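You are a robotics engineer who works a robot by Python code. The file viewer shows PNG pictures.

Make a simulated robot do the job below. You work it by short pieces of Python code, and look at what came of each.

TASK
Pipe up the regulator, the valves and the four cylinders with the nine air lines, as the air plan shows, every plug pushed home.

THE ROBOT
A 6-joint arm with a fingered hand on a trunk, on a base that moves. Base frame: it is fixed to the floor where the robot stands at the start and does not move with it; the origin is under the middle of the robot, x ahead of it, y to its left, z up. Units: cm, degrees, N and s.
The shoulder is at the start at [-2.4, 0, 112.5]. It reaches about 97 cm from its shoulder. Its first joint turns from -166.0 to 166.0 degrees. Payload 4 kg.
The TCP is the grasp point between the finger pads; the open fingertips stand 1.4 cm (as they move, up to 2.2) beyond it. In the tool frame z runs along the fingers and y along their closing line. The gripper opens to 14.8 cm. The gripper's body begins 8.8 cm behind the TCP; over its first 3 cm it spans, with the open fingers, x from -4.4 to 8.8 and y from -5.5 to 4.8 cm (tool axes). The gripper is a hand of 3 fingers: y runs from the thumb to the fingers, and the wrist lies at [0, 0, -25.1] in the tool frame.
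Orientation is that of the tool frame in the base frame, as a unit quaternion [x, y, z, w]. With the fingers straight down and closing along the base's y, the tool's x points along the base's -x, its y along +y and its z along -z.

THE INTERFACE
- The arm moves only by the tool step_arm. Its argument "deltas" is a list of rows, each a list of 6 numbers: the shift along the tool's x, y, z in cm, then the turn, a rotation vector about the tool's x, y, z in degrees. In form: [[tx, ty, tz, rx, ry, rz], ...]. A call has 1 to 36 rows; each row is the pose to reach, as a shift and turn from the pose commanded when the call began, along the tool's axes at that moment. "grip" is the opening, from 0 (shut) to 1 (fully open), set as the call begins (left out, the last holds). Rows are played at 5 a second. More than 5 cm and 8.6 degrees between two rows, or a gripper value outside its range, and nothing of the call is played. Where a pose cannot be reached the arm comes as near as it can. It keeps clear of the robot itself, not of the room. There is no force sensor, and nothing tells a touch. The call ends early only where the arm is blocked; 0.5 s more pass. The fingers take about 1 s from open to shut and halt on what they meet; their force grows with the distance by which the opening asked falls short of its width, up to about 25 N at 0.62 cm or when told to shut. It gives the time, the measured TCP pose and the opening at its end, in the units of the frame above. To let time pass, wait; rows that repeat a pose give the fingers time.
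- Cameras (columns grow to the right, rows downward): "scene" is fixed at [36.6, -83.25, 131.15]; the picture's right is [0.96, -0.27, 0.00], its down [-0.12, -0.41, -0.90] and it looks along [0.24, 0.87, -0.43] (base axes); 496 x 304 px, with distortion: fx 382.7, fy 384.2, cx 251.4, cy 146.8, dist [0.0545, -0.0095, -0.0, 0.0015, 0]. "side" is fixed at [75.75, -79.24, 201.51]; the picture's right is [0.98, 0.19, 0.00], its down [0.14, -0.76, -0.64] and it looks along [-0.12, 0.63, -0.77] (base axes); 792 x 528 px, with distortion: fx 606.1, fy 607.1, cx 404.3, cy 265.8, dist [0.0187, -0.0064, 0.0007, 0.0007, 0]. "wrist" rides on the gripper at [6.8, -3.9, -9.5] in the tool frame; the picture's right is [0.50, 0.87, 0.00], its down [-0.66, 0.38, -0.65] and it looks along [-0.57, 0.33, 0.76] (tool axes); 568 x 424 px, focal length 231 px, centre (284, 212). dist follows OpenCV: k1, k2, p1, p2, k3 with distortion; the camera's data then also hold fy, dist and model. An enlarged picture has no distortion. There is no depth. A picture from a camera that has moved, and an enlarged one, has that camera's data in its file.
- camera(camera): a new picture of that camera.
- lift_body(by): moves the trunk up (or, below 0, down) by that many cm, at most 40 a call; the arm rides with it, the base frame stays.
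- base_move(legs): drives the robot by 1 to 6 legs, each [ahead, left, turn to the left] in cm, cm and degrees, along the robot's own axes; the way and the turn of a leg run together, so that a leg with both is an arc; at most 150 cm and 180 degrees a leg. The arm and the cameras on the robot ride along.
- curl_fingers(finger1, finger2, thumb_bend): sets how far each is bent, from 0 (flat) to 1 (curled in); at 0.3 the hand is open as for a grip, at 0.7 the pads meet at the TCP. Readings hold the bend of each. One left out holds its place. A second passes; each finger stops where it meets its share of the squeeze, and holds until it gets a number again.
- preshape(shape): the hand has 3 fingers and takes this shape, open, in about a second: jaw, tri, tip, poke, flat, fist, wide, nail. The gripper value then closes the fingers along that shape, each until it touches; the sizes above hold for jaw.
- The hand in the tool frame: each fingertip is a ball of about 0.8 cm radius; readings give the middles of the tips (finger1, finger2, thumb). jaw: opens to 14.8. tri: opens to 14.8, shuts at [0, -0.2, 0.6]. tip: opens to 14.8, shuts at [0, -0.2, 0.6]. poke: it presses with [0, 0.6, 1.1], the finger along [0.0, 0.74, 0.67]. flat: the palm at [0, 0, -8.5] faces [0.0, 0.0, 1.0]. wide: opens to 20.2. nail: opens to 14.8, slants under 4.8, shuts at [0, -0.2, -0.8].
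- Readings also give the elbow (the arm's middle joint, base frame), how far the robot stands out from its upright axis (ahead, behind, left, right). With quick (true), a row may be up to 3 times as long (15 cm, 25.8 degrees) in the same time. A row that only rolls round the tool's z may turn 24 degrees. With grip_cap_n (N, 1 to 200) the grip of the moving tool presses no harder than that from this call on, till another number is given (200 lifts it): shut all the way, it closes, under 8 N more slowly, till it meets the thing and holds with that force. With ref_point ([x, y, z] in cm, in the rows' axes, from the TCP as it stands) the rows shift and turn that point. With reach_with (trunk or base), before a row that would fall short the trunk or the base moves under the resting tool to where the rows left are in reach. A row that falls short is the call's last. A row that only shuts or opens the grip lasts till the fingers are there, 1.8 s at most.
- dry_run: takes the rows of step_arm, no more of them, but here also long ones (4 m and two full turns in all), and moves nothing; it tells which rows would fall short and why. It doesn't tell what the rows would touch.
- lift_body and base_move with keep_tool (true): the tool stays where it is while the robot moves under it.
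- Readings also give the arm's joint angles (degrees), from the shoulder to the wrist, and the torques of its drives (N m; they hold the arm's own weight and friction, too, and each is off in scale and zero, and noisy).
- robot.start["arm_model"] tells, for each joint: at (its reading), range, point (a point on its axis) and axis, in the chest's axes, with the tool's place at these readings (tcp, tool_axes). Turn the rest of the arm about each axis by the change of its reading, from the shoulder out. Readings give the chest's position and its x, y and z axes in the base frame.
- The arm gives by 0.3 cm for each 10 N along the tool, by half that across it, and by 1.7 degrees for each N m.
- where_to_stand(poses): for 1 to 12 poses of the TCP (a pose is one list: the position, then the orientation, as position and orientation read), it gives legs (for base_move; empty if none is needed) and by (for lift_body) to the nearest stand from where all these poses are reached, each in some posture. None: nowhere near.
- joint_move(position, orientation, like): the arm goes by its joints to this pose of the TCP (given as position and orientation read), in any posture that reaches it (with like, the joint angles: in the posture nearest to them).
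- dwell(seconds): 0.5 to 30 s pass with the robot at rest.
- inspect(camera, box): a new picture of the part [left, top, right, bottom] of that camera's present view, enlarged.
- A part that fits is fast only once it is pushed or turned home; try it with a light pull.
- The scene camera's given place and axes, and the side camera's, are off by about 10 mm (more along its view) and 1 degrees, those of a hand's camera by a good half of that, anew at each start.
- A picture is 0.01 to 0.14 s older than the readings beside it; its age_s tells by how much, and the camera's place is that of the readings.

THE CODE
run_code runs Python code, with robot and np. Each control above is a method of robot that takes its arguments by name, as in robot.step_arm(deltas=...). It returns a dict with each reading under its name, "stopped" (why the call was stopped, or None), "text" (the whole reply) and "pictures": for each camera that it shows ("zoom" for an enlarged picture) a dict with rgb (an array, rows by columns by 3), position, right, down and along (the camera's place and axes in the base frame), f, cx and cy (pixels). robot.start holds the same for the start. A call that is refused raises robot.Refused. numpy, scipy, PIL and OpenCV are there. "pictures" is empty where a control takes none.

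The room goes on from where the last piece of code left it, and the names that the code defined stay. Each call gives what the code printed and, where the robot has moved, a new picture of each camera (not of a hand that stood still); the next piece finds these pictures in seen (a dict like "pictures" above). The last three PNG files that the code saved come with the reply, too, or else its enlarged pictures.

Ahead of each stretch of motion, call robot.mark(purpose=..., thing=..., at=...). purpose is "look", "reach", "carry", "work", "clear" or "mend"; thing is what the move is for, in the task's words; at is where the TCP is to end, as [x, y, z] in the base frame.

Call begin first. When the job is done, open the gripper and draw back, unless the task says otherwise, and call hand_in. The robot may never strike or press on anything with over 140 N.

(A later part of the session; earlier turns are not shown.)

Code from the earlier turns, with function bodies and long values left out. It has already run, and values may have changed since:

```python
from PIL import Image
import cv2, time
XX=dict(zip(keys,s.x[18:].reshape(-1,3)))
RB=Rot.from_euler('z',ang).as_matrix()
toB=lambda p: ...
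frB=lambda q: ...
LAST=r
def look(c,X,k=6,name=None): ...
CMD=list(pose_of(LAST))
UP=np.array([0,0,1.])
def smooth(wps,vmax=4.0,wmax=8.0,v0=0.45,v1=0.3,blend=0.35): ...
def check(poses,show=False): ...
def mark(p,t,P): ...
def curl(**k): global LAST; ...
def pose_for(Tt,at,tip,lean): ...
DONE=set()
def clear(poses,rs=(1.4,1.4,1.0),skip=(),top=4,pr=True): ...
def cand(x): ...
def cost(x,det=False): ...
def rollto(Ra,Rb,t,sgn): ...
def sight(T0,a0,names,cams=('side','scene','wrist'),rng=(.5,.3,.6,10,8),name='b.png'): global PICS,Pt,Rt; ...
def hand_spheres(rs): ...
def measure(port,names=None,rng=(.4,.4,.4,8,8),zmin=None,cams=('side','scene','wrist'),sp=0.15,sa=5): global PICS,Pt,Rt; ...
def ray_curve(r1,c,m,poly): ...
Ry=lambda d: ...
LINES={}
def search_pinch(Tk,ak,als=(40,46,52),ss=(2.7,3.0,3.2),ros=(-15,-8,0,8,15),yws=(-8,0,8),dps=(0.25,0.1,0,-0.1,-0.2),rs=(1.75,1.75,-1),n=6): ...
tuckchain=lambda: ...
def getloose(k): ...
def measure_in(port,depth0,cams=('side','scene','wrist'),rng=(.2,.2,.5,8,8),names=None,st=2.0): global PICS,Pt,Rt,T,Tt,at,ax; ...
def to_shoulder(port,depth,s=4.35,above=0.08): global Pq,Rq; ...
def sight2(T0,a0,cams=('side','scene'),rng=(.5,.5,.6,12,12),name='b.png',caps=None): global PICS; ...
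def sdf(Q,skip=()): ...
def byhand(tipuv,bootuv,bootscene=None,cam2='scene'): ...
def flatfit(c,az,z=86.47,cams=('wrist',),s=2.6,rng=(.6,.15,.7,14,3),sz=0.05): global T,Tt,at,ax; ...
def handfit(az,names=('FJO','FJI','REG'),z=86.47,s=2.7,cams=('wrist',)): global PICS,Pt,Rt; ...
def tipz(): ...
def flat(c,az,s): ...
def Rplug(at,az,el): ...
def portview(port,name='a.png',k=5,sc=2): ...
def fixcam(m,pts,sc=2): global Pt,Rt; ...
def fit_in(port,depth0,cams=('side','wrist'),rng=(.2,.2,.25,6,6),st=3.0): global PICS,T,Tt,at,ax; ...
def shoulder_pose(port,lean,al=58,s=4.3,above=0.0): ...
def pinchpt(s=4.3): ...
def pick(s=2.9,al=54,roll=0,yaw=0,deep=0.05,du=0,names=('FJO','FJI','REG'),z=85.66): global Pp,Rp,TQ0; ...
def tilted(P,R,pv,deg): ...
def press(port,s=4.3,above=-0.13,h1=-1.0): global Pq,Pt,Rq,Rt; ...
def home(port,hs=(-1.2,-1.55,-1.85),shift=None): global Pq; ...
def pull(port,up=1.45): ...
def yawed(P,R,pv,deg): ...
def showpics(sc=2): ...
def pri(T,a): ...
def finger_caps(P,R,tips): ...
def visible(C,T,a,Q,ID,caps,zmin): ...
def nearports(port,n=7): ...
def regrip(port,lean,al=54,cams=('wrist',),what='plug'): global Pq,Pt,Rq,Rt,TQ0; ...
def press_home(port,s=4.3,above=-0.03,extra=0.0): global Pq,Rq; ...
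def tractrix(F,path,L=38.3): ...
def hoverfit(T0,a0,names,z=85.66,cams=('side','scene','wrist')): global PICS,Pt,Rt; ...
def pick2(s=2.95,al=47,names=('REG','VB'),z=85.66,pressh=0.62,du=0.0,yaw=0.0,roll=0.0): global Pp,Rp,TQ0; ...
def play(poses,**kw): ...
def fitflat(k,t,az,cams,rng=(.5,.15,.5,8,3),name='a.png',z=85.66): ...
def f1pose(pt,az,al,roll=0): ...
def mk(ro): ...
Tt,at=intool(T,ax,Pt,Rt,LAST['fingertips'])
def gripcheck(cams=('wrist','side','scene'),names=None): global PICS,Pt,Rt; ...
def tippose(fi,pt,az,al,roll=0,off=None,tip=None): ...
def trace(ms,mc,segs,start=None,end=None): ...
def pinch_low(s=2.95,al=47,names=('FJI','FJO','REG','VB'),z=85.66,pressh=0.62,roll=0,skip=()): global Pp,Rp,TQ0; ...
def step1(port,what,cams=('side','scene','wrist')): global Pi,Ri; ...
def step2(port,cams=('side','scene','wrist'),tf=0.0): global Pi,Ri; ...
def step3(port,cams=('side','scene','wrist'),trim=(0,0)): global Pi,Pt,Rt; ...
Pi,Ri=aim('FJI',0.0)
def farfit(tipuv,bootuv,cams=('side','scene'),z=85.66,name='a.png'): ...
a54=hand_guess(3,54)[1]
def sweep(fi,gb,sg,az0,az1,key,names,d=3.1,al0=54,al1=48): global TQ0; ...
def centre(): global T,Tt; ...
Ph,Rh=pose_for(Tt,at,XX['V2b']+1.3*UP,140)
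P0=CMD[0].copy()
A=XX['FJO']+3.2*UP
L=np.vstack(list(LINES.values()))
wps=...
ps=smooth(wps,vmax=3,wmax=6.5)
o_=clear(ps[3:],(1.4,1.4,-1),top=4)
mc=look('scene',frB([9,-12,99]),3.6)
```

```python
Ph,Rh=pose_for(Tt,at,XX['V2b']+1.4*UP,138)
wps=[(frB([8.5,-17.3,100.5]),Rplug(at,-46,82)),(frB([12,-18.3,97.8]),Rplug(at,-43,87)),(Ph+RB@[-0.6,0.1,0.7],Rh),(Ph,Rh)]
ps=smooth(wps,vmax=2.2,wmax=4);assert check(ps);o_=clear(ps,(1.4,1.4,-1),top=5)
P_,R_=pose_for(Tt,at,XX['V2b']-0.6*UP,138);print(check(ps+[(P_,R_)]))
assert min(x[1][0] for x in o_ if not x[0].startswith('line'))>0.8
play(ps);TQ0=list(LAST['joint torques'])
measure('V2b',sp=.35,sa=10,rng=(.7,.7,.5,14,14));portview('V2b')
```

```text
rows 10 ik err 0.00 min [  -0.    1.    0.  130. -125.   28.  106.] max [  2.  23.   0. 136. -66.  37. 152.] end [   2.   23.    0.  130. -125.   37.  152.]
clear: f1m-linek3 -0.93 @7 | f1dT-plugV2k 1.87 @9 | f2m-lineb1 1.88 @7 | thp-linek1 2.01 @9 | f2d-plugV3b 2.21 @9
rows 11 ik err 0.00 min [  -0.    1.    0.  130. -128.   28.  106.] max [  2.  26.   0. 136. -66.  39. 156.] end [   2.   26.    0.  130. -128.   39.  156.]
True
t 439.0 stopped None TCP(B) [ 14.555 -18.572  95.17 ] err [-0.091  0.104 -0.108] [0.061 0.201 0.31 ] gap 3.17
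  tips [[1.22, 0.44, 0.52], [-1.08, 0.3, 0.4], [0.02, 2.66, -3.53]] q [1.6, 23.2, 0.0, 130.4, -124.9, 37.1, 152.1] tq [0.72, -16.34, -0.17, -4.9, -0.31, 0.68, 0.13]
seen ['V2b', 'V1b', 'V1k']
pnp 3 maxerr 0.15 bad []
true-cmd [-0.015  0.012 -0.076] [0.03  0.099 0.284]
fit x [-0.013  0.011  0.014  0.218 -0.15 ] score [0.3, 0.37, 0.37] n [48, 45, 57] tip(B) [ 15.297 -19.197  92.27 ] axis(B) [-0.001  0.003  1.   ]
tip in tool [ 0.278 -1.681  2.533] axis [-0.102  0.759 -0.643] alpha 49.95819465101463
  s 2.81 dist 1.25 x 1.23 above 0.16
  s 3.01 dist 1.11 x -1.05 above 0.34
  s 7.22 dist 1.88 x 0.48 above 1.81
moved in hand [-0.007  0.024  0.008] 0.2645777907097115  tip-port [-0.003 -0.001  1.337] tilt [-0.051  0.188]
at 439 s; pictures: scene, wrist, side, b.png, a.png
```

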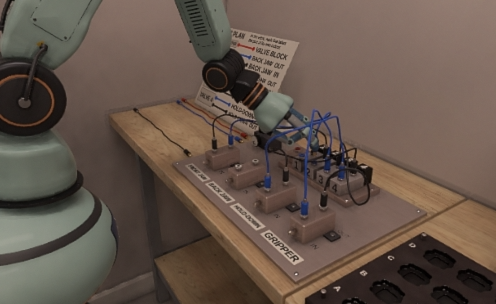

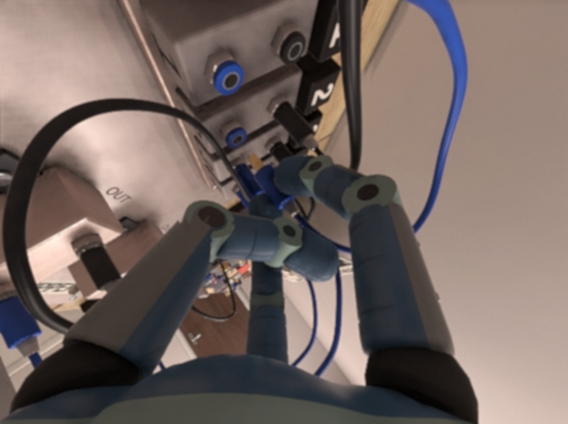

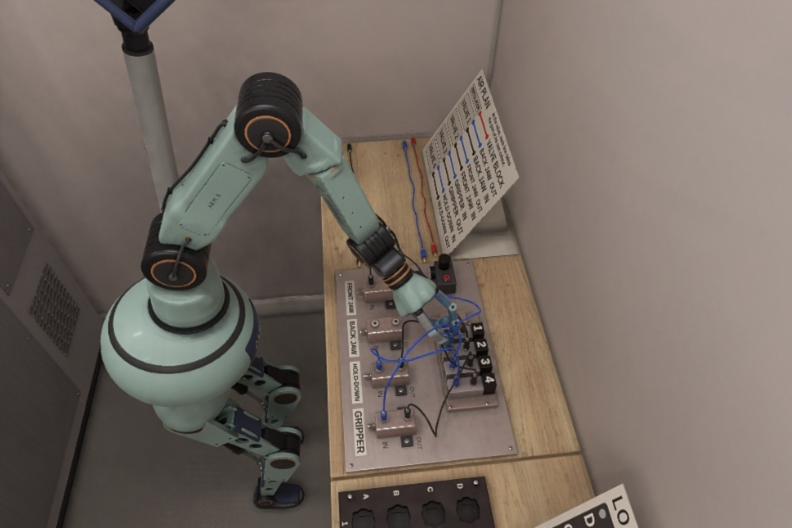

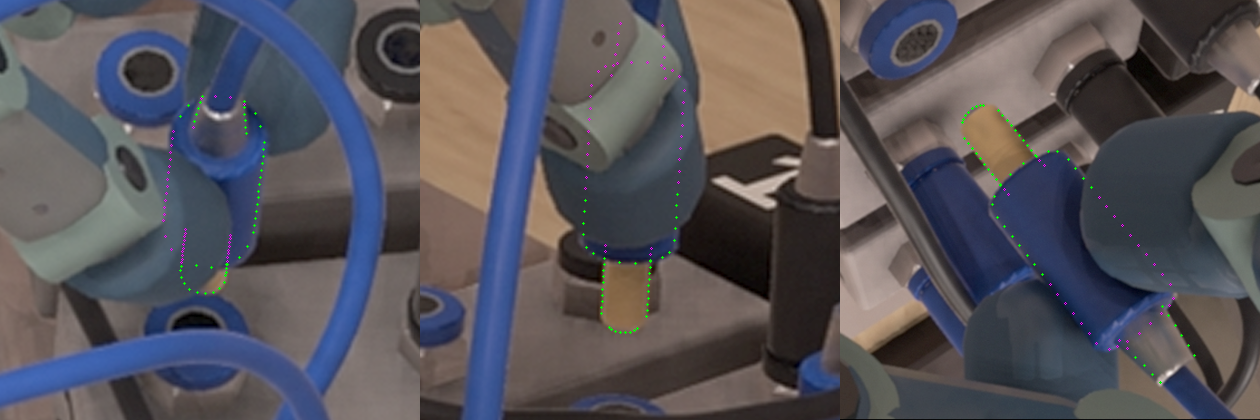

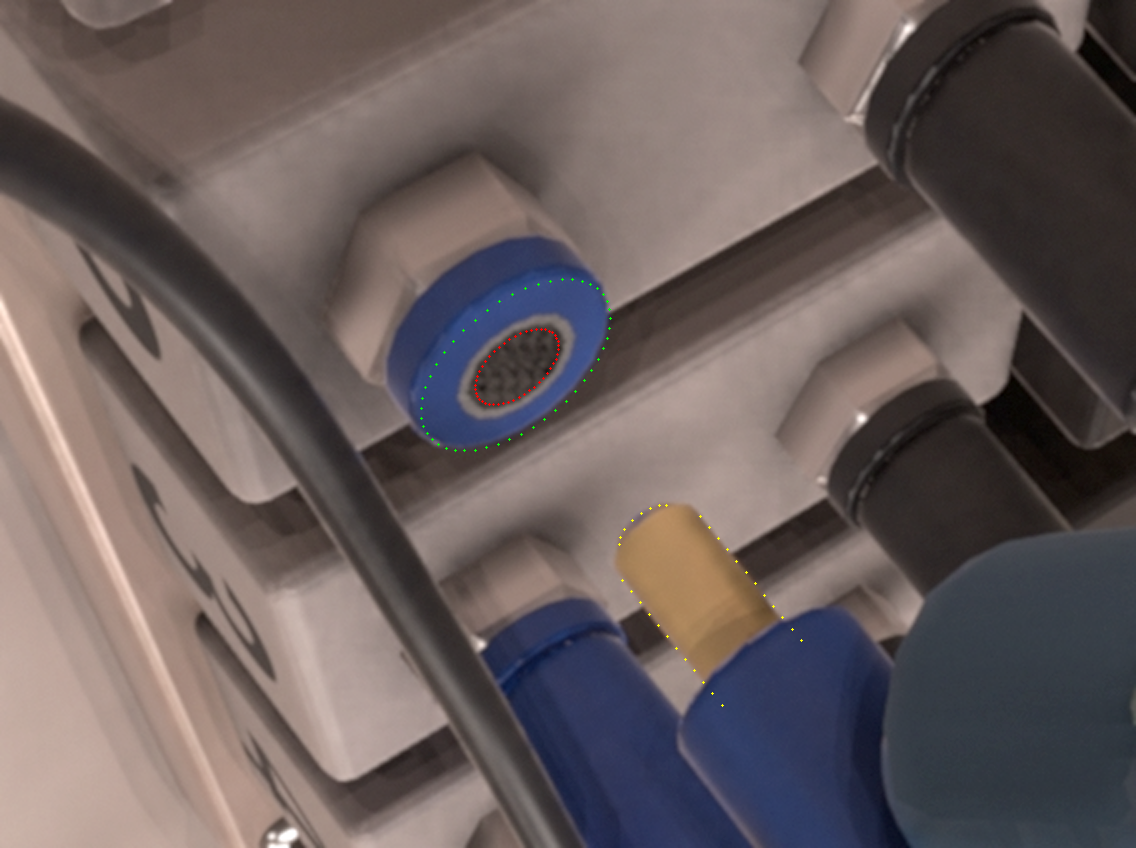

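```python
step1('V2b','second plug of the blue line: push into valve 2, blue port')
```

```text
t 439.9 stopped None TCP(B) [ 14.531 -18.785  94.25 ] err [-0.12  -0.099  0.007] [-0.127  0.149  0.31 ] gap 3.17
  tips [[1.22, 0.44, 0.52], [-1.08, 0.3, 0.4], [0.02, 2.66, -3.53]] q [1.7, 24.8, 0.0, 130.2, -126.5, 37.9, 154.0] tq [1.05, -16.24, -0.55, -4.86, -0.24, 0.57, 0.12]
[-0.272  0.488  0.952]
seen ['V2b', 'V1b', 'V1k']
pnp 3 maxerr 0.22 bad []
true-cmd [ 0.015 -0.034  0.011] [-0.119  0.097  0.295]
fit x [-0.019  0.006  0.009  0.604  0.034] score [0.33, 0.33, 0.36] n [48, 45, 56] tip(B) [ 15.336 -19.282  91.331] axis(B) [0.001 0.013 1.   ]
tip in tool [ 0.255 -1.661  2.547] axis [-0.094  0.756 -0.648] alpha 49.58385045493329
  s 2.81 dist 1.24 x 1.23 above 0.17
  s 3.00 dist 1.12 x -1.05 above 0.35
  s 7.23 dist 1.85 x 0.44 above 1.79
moved in hand [-0.023  0.021  0.014] 0.604629593538748  tip-port [ 0.036 -0.086  0.398] tilt [0.032 0.753]
at 440 s; pictures: scene, wrist, side, b.png, a.png
```

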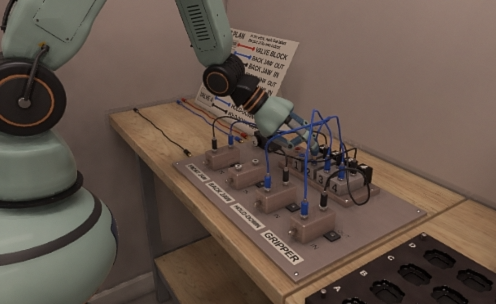

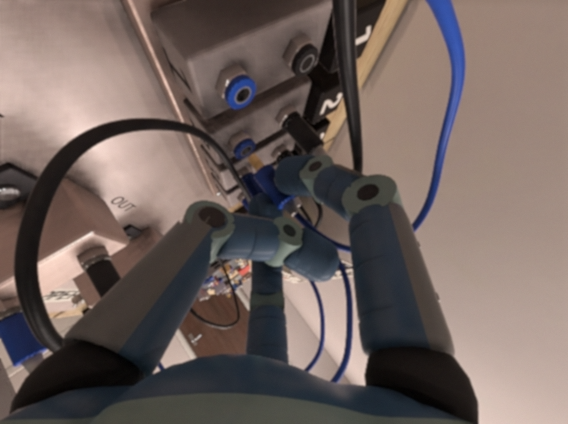

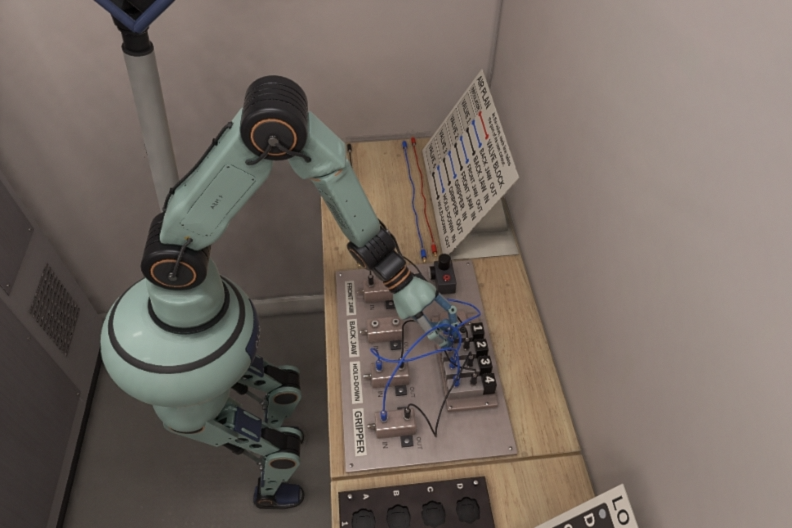

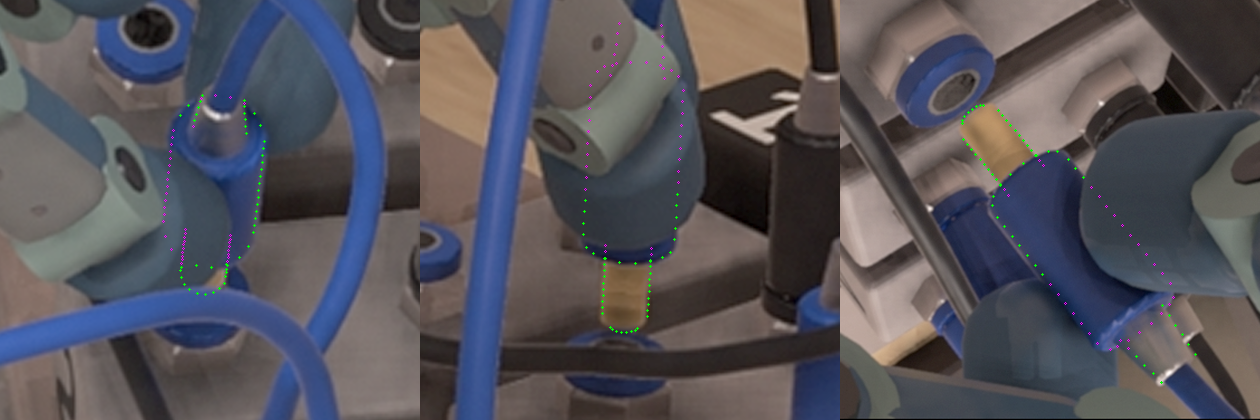

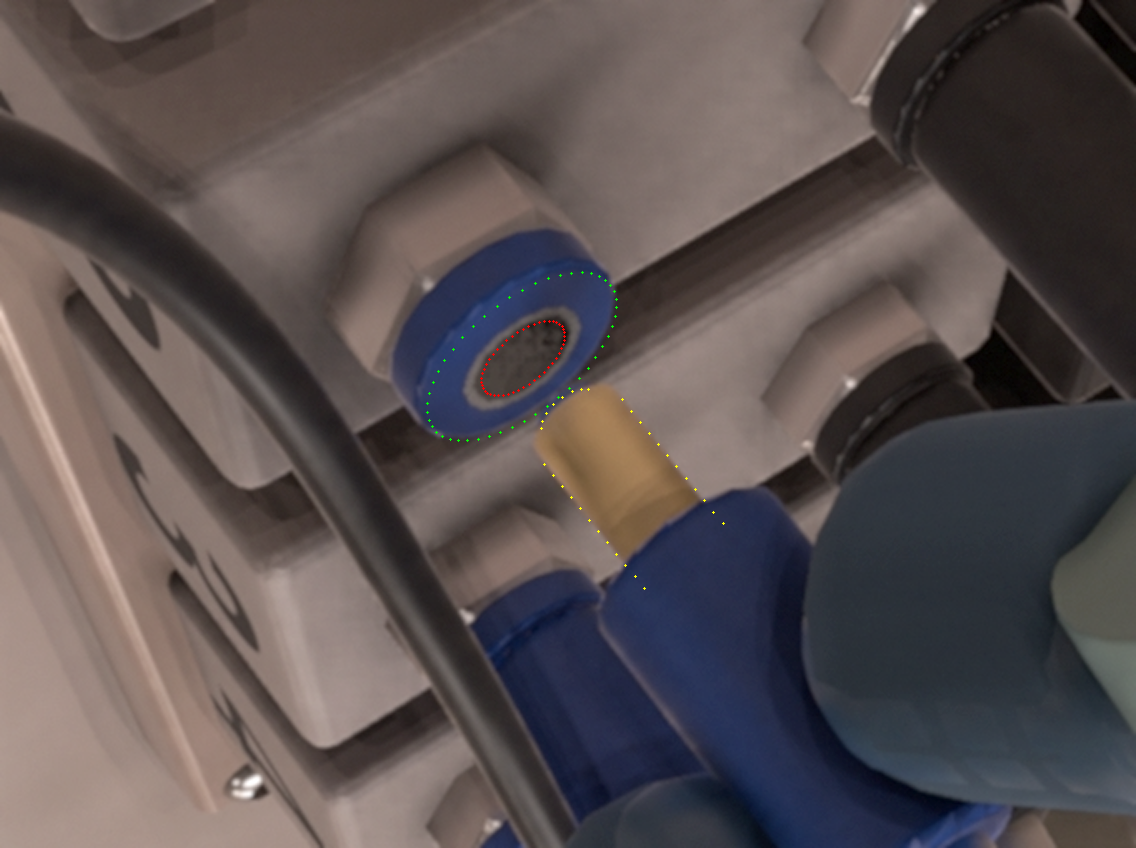

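```python
step2('V2b')
```

```text
t 440.5 stopped None TCP(B) [ 14.31  -18.654  93.65 ] err [-0.305 -0.054 -0.045] [-0.215  0.068  0.203] gap 3.18
  tips [[1.22, 0.44, 0.52], [-1.08, 0.3, 0.4], [0.02, 2.66, -3.53]] q [1.6, 25.6, 0.0, 130.3, -127.4, 38.5, 155.2] tq [-0.02, -16.62, 0.08, -4.35, -0.24, 0.6, 0.09]
[ 2.174 -1.673 -1.709]
seen ['V1b', 'V1k']
pnp 2 maxerr 0.21 bad []
true-cmd [-0.018 -0.116  0.091] [-0.154 -0.003  0.321]
fit x [ 0.031 -0.015 -0.011 -0.853  0.004] score [0.33, 0.32, 0.34] n [38, 37, 49] tip(B) [ 15.258 -19.231  90.853] axis(B) [-0.001 -0.001  1.   ]
tip in tool [ 0.287 -1.694  2.52 ] axis [-0.105  0.76  -0.641] alpha 50.15151401450989
  s 2.81 dist 1.25 x 1.23 above 0.15
  s 3.02 dist 1.11 x -1.05 above 0.33
  s 7.22 dist 1.89 x 0.49 above 1.81
moved in hand [ 0.031 -0.033 -0.026] 0.8527113443437639  tip-port [-0.042 -0.034 -0.08 ] tilt [-0.065 -0.065]
at 441 s; pictures: scene, wrist, side, b.png, a.png
```

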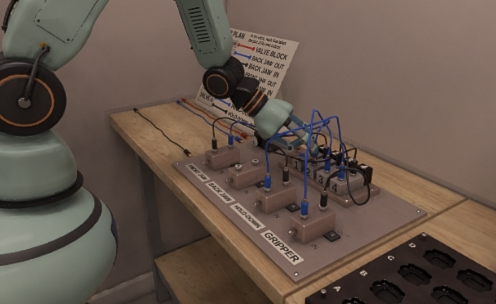

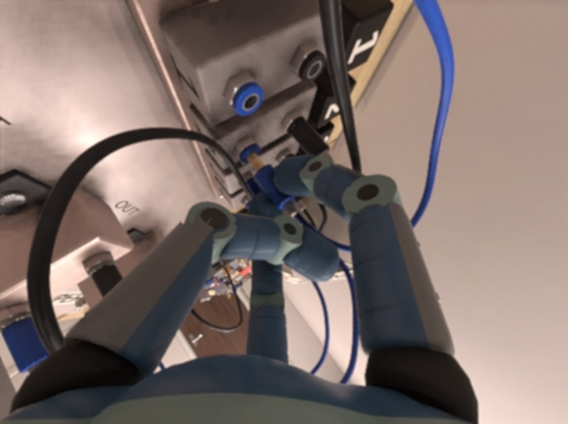

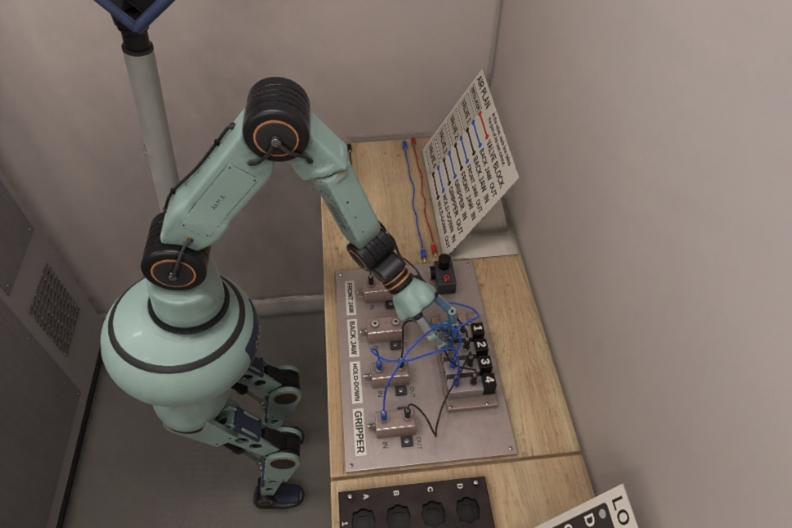

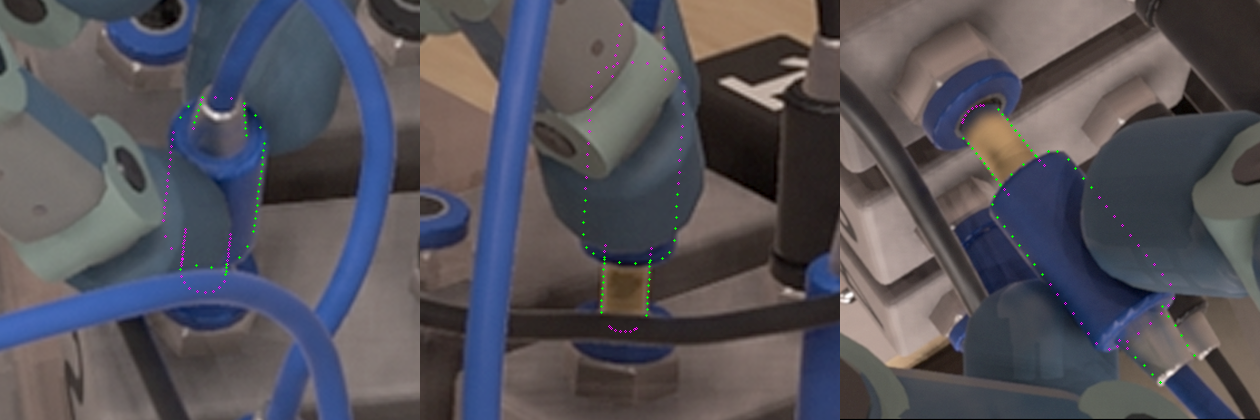

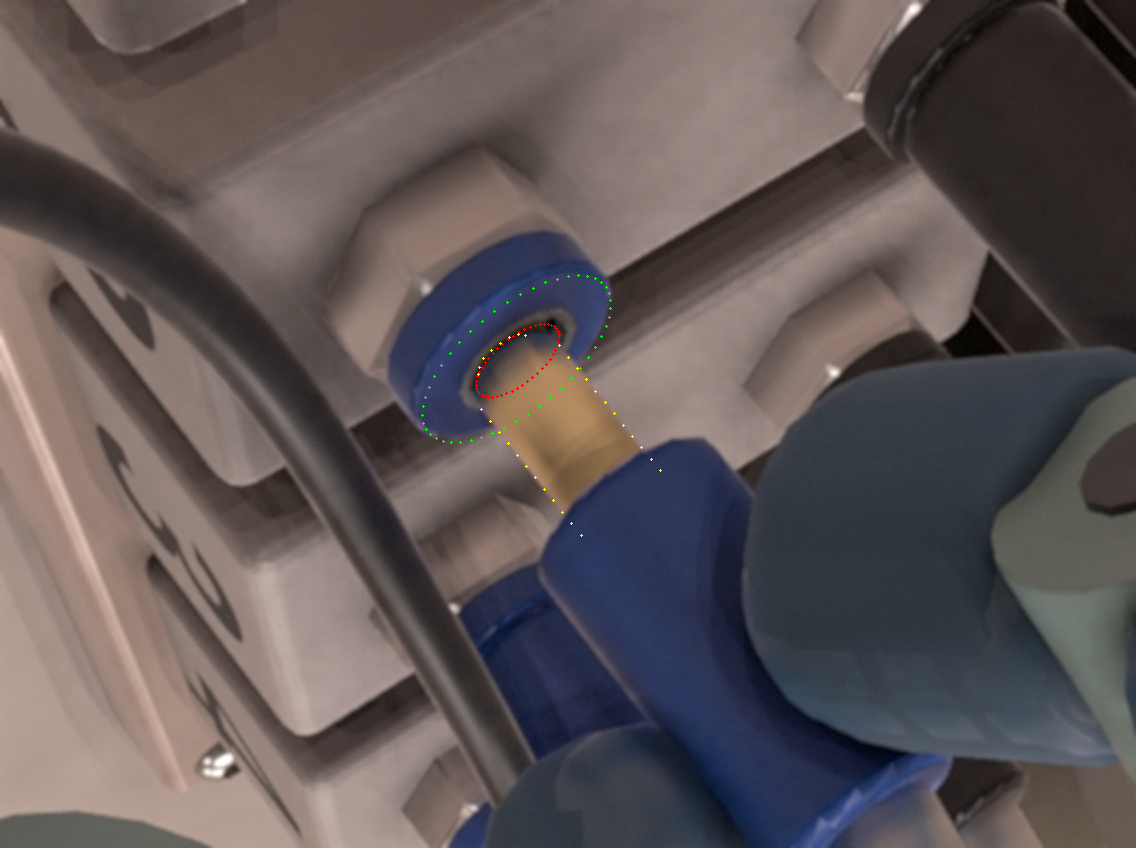

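```python
Pi=Pi-0.05*UP;step3('V2b',trim=(0.035,0.03))
```

```text
t 441.4 stopped None TCP(B) [ 14.45  -18.572  93.08 ] err [-0.2   -0.002  0.135] [-0.292 -0.173  0.326] gap 3.13
  tips [[1.13, 0.79, 0.44], [-1.08, 0.3, 0.4], [0.02, 2.66, -3.53]] q [1.6, 26.7, 0.0, 130.1, -128.3, 39.2, 156.4] tq [-0.04, -13.74, -0.36, -3.35, -0.15, -0.15, 0.15]
[ 1.099 -0.974  3.49 ]
seen ['V1b', 'V1k']
pnp 2 maxerr 0.17 bad []
true-cmd [-0.044 -0.102  0.145] [-0.115 -0.041  0.301]
fit x [-0.044  0.012 -0.027 -1.946  0.773] score [0.32, 0.25, 0.41] n [34, 29, 37] tip(B) [ 15.296 -19.199  90.357] axis(B) [ 0.013 -0.034  0.999]
tip in tool [ 0.271 -1.521  2.416] axis [-0.122  0.779 -0.615] alpha 52.03546903911607
  s 2.91 dist 1.23 x 1.21 above 0.12
  s 2.82 dist 1.11 x -1.01 above 0.45
  s 6.95 dist 2.16 x 0.60 above 2.06
tip-port [-0.004 -0.003 -0.577] tilt [ 0.772 -1.944]
at 441 s; pictures: scene, wrist, side, b.png
```

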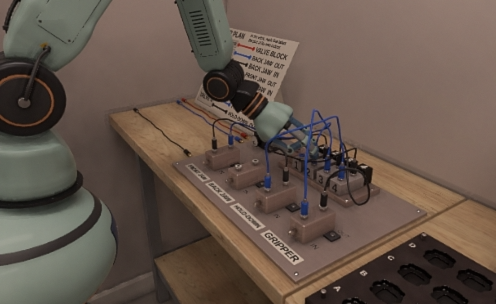

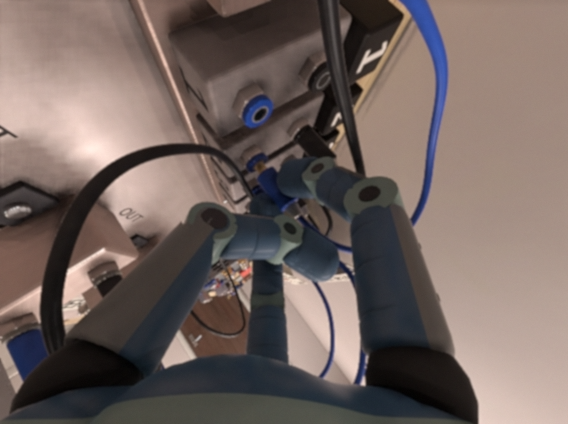

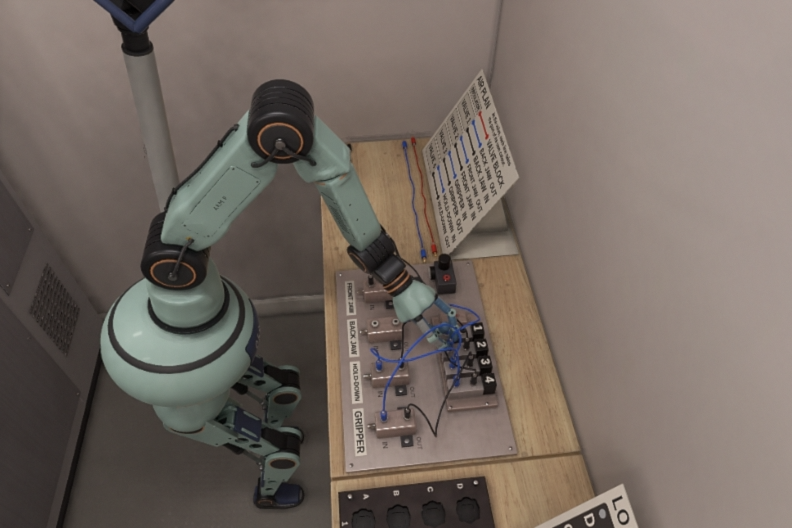

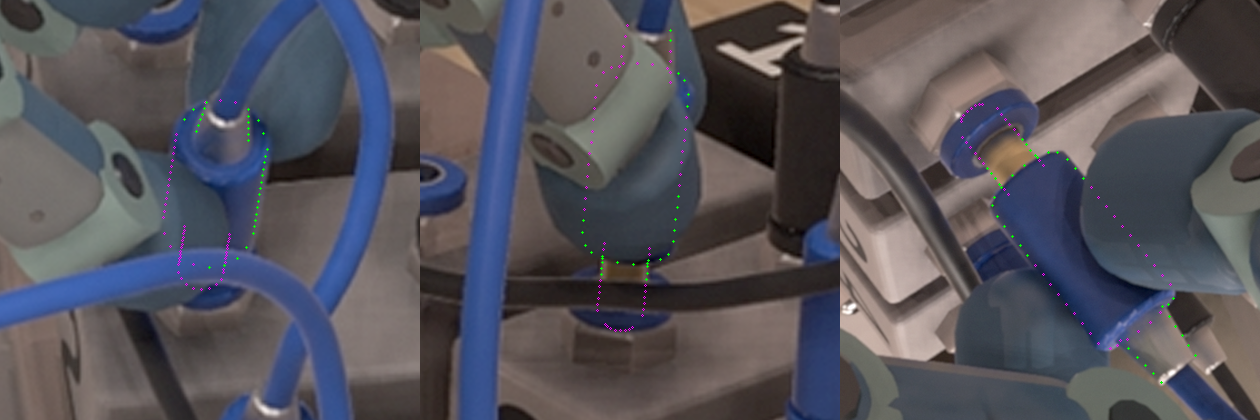

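```python
P_,R_=shoulder_pose('V2b',135,53);print(check([(P_,R_),(P_-1.9*UP,R_)]))
regrip('V2b',135,53,('side','wrist'),'second plug of the blue line')
```

```text
rows 2 ik err 0.00 min [  -0.   27.    0.  129. -125.   42.  162.] max [  -0.   30.    0.  129. -123.   44.  165.] end [  -0.   30.    0.  129. -125.   44.  165.]
True
rows 4 ik err 0.00 min [  -0.   26.    0.  129. -127.   40.  158.] max [   1.   27.    0.  130. -122.   42.  162.] end [  -0.   26.    0.  129. -122.   42.  162.]
clear: f1dT-plugV2k 1.09 @3 | f2dT-plugV3b 1.60 @0 | f1dT-portV2k 2.43 @0
t 442.7 None bend [0.64, 0.64, 0.99] tips [[1.64, 0.95, 0.59], [-1.7, 0.92, 0.59], [-0.04, 2.67, -3.69]] err [-0.185  0.046  0.025] tq [0.43, -16.36, -0.13, -4.54, -0.2, 0.54, 0.05]
t 443.8 stopped None TCP(B) [ 14.893 -18.833  94.34 ] err [-0.081 -0.013 -0.175] [0.12  0.541 0.289] gap 3.23
  tips [[1.6, 0.89, 0.53], [-1.7, 0.92, 0.59], [-0.04, 2.66, -3.51]] q [0.1, 26.2, 0.0, 129.1, -122.5, 41.7, 161.3] tq [0.26, -16.59, 0.05, -5.36, -0.13, 0.7, 0.07]
seen ['V1b', 'V1k']
pnp 2 maxerr 0.43 bad []
true-cmd [-0.027 -0.094 -0.126] [0.068 0.517 0.503]
fit x [-0.029  0.017 -0.001 -2.026  1.045] score [0.34, 0.39] n [32, 60] tip(B) [ 15.295 -19.183  90.356] axis(B) [ 0.018 -0.035  0.999]
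tip in tool [ 0.074 -2.937  2.798] axis [-0.018  0.817 -0.577] alpha 54.7560541418212
  s 4.41 dist 1.64 x 1.60 above -0.36
  s 4.46 dist 1.75 x -1.69 above -0.42
  s 8.21 dist 1.92 x 0.03 above 1.92
tip-port [-0.005  0.013 -0.577] tilt [ 1.044 -2.025]
pinch point: s 4.17 above -0.14 side 0.00
at 444 s; pictures: scene, wrist, side, b.png
```

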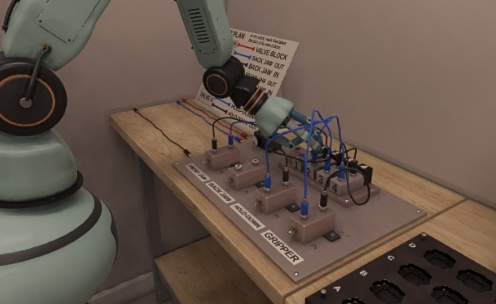

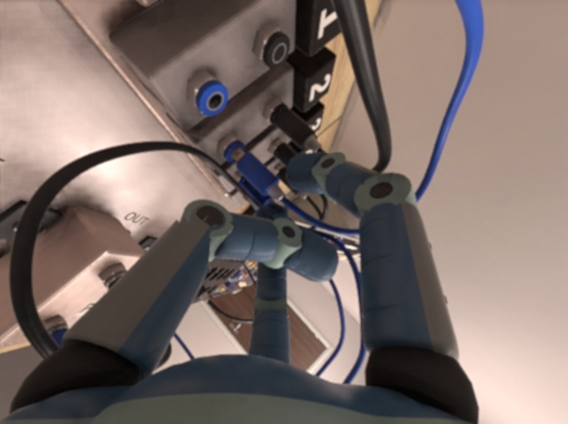

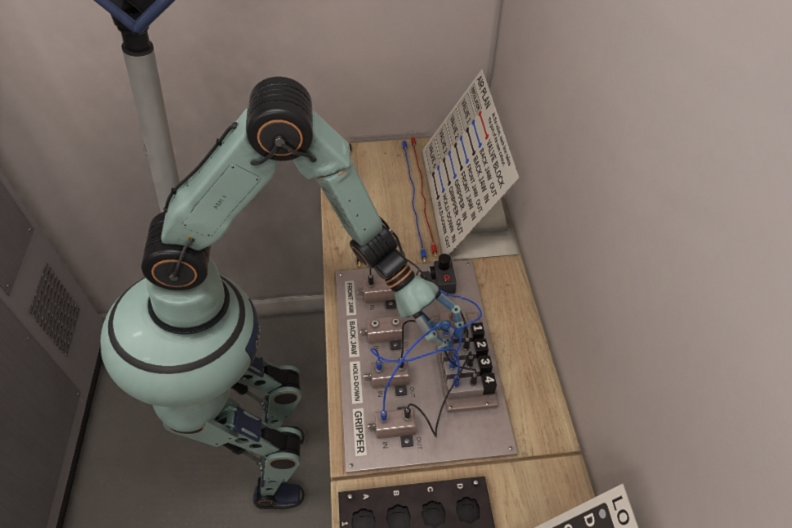

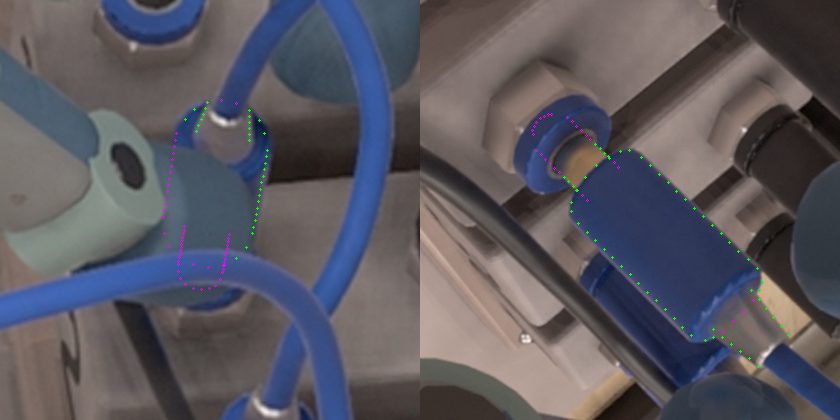

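```python
press_home('V2b',s=4.25,above=-0.12)
```

```text
t 444.9 None bend [0.71, 0.71, 1.0] tips [[0.88, 0.28, 0.38], [-0.79, 0.16, 0.37], [0.02, 2.63, -3.82]] err [-0.087 -0.001  0.105] tq [0.33, -13.93, -0.32, -3.64, -0.02, -0.21, 0.14]
t 446.6 stopped None TCP(B) [ 14.665 -18.554  93.22 ] err [-0.258  0.17   0.497] [-0.44  -0.39   0.289] gap 2.97
  tips [[0.87, 0.74, 0.36], [-0.86, 0.76, 0.44], [-0.02, 2.63, -3.54]] q [-0.4, 28.3, 0.0, 129.3, -124.6, 44.0, 164.7] tq [0.77, -6.79, -0.33, 0.51, 0.54, -2.7, 0.12]
F [ 1.152  0.425 17.766]
at 447 s; pictures: scene, wrist, side, a.png
```

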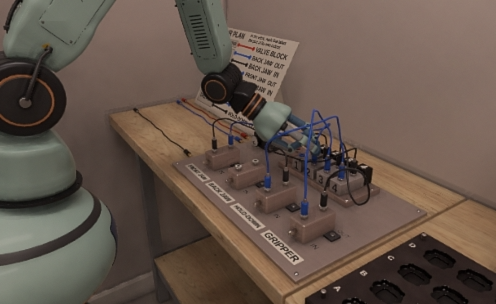

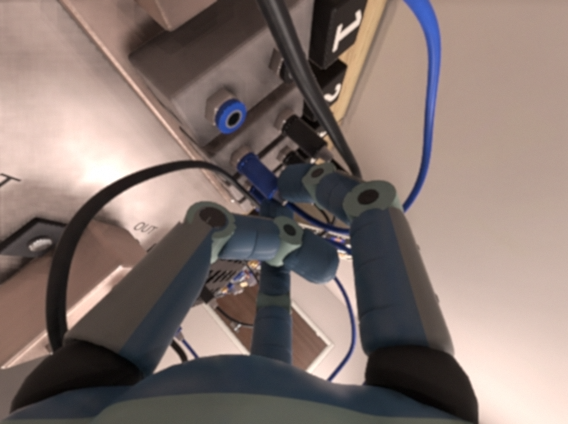

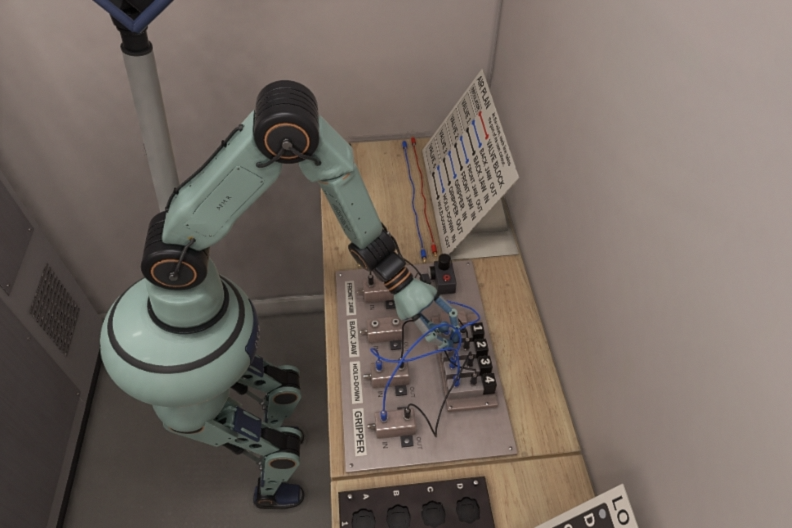

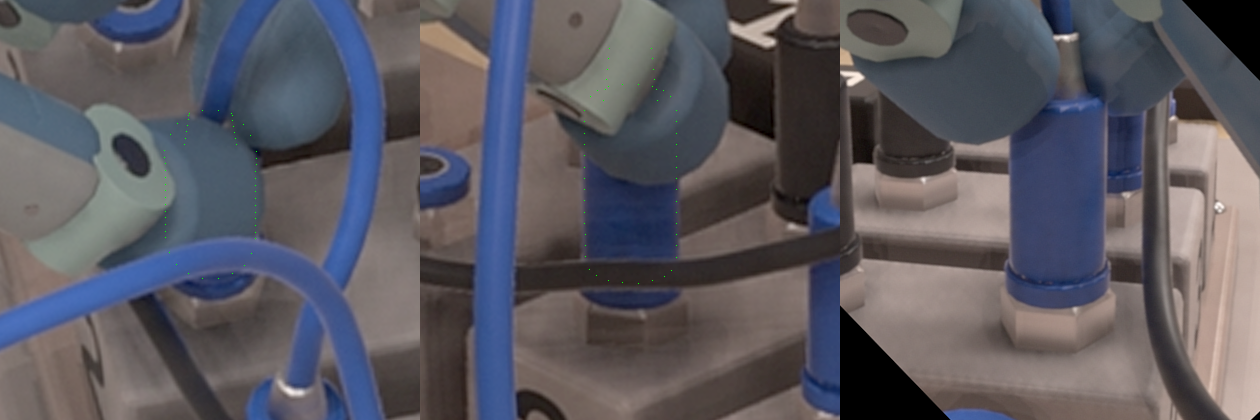

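```python
pull('V2b',1.45)
ms=look('side',frB([11,-10,99]),4.6,'a.png');mc=look('scene',frB([11,-10,99]),3.6);Image.fromarray(cv2.resize((255*(mc['rgb']/255.)**0.75).astype('u1'),None,fx=2,fy=2,interpolation=cv2.INTER_CUBIC)).save('c.png')
print(toB(CMD[0]+CMD[1]@[7.26,-4.16,-10.1]))
```

```text
t 447.7 stopped None TCP(B) [ 15.108 -18.815  94.05 ] err [ 0.008  0.086 -0.123] [-0.091  0.33   0.245] gap 3.22
  tips [[0.86, 0.11, 0.32], [-0.76, 0.21, 0.24], [0.0, 2.68, -3.58]] q [0.1, 27.0, 0.0, 128.8, -123.2, 42.2, 162.2] tq [0.75, -17.27, -0.1, -5.22, -0.28, 0.87, 0.1]
F [ 0.1   -0.047 -0.931]
[12.76  -6.293 96.929]
at 448 s; pictures: scene, wrist, side, b.png, a.png, c.png
```

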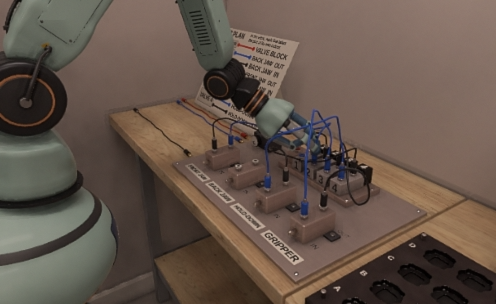

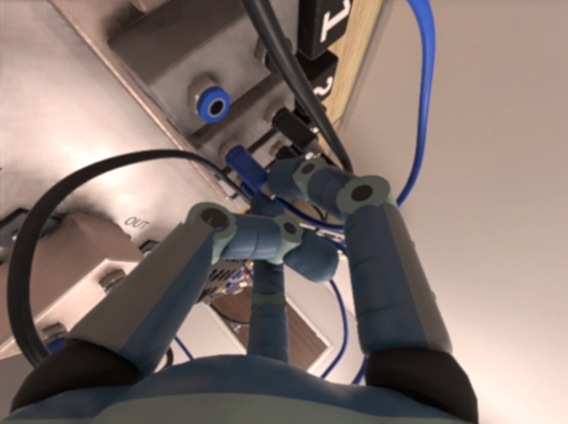

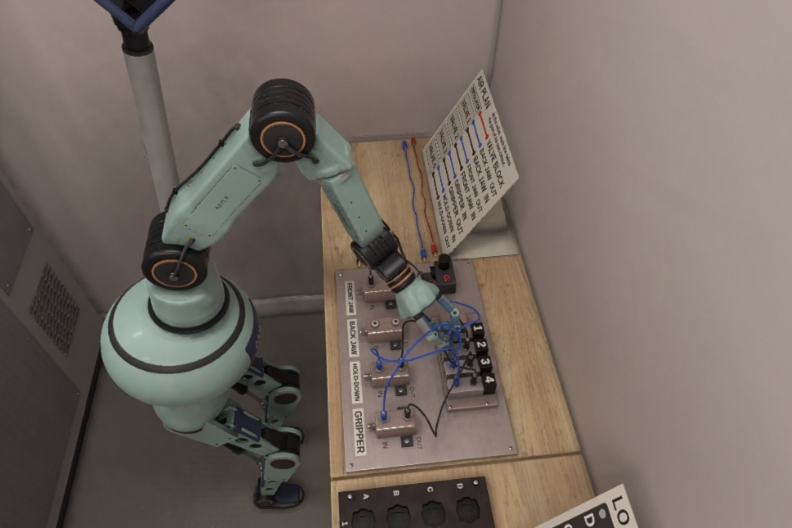

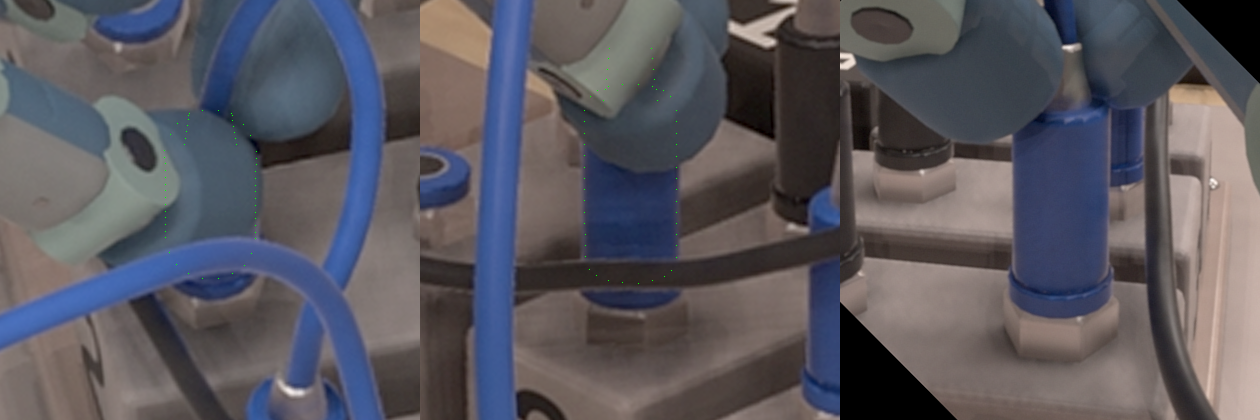

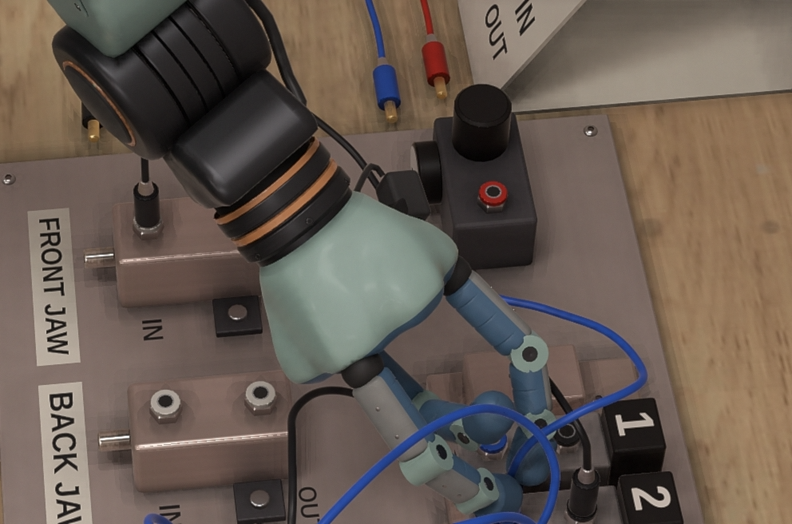

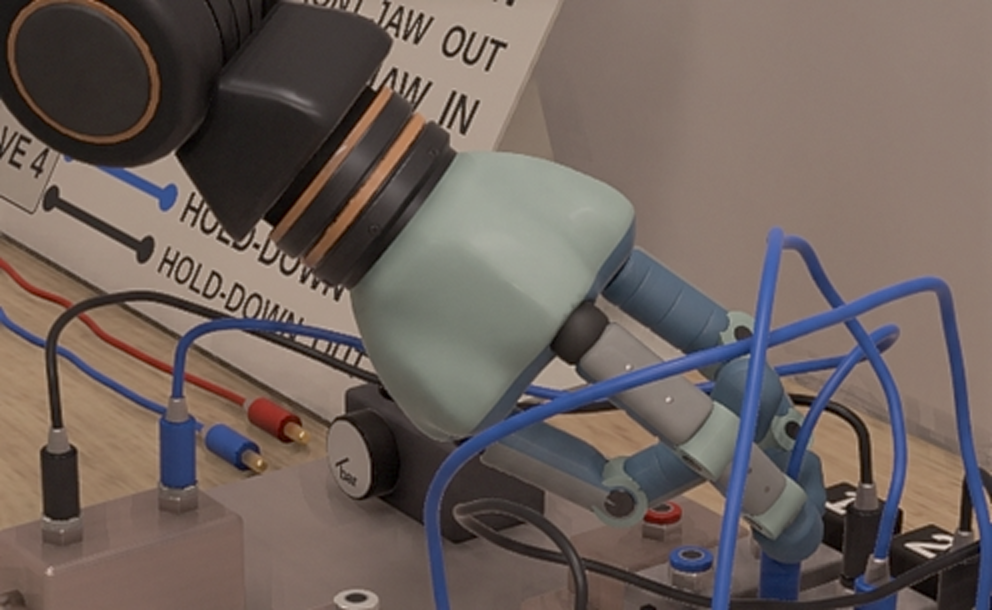

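```python
DONE.add('V2b')
P0,R0=CMD[0].copy(),CMD[1].copy()
wps=[(P0-2.5*R0[:,2],R0),(P0-8*R0[:,2]+0.5*UP,Rplug(a54,-42,84)),(frB([6.5,-7,105]),Rplug(a54,-28,58)),(frB([6,4,105.5]),Rplug(a54,20,40))]
ps=smooth(wps,vmax=4,wmax=7);assert check(ps);o_=clear(ps,(1.8,1.8,-1),top=5)
assert min(x[1][0] for x in o_ if not x[0].startswith('line'))>0.6
mark('clear','second plug of the blue line',wps[-1][0])
curl(finger1=0.652,finger2=0.652);play(ps)
ms=look('side',frB([11,-11,98]),4.2,'a.png');mc=look('scene',frB([11,-11,98]),3.2);Image.fromarray(cv2.resize((255*(mc['rgb']/255.)**0.75).astype('u1'),None,fx=2,fy=2,interpolation=cv2.INTER_CUBIC)).save('b.png')
```

```text
rows 16 ik err 0.00 min [ -12.   -1.    0.  114. -121.   24.   -7.] max [ -2.  24.   0. 136.  -1.  49. 161.] end [-12.   6.   0. 114.  -1.  49.  -7.]
clear: cam-linek3 -1.64 @0 | f2dT-plugV2b 0.75 @0 | thp-linek1 1.61 @0 | f1dT-plugV2k 2.52 @0 | f2dT-plugV3b 3.08 @0
t 448.8 None bend [0.65, 0.65, 0.98] tips [[1.57, 0.79, 0.6], [-1.48, 0.83, 0.61], [0.01, 2.7, -3.54]] err [ 0.027  0.08  -0.093] tq [0.28, -16.53, -0.27, -4.63, -0.28, 0.65, 0.14]
t 452.4 stopped None TCP(B) [  5.875   4.017 105.37 ] err [-0.125  0.017 -0.13 ] [-0.307  0.218  0.102] gap 3.28
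  tips [[1.57, 0.79, 0.6], [-1.48, 0.83, 0.61], [0.01, 2.7, -3.54]] q [-12.0, 5.7, 0.0, 113.7, -1.6, 49.5, -6.9] tq [0.27, -12.4, -0.16, -7.81, 0.06, -0.12, 0.05]
at 452 s; pictures: scene, wrist, side, a.png, b.png
```

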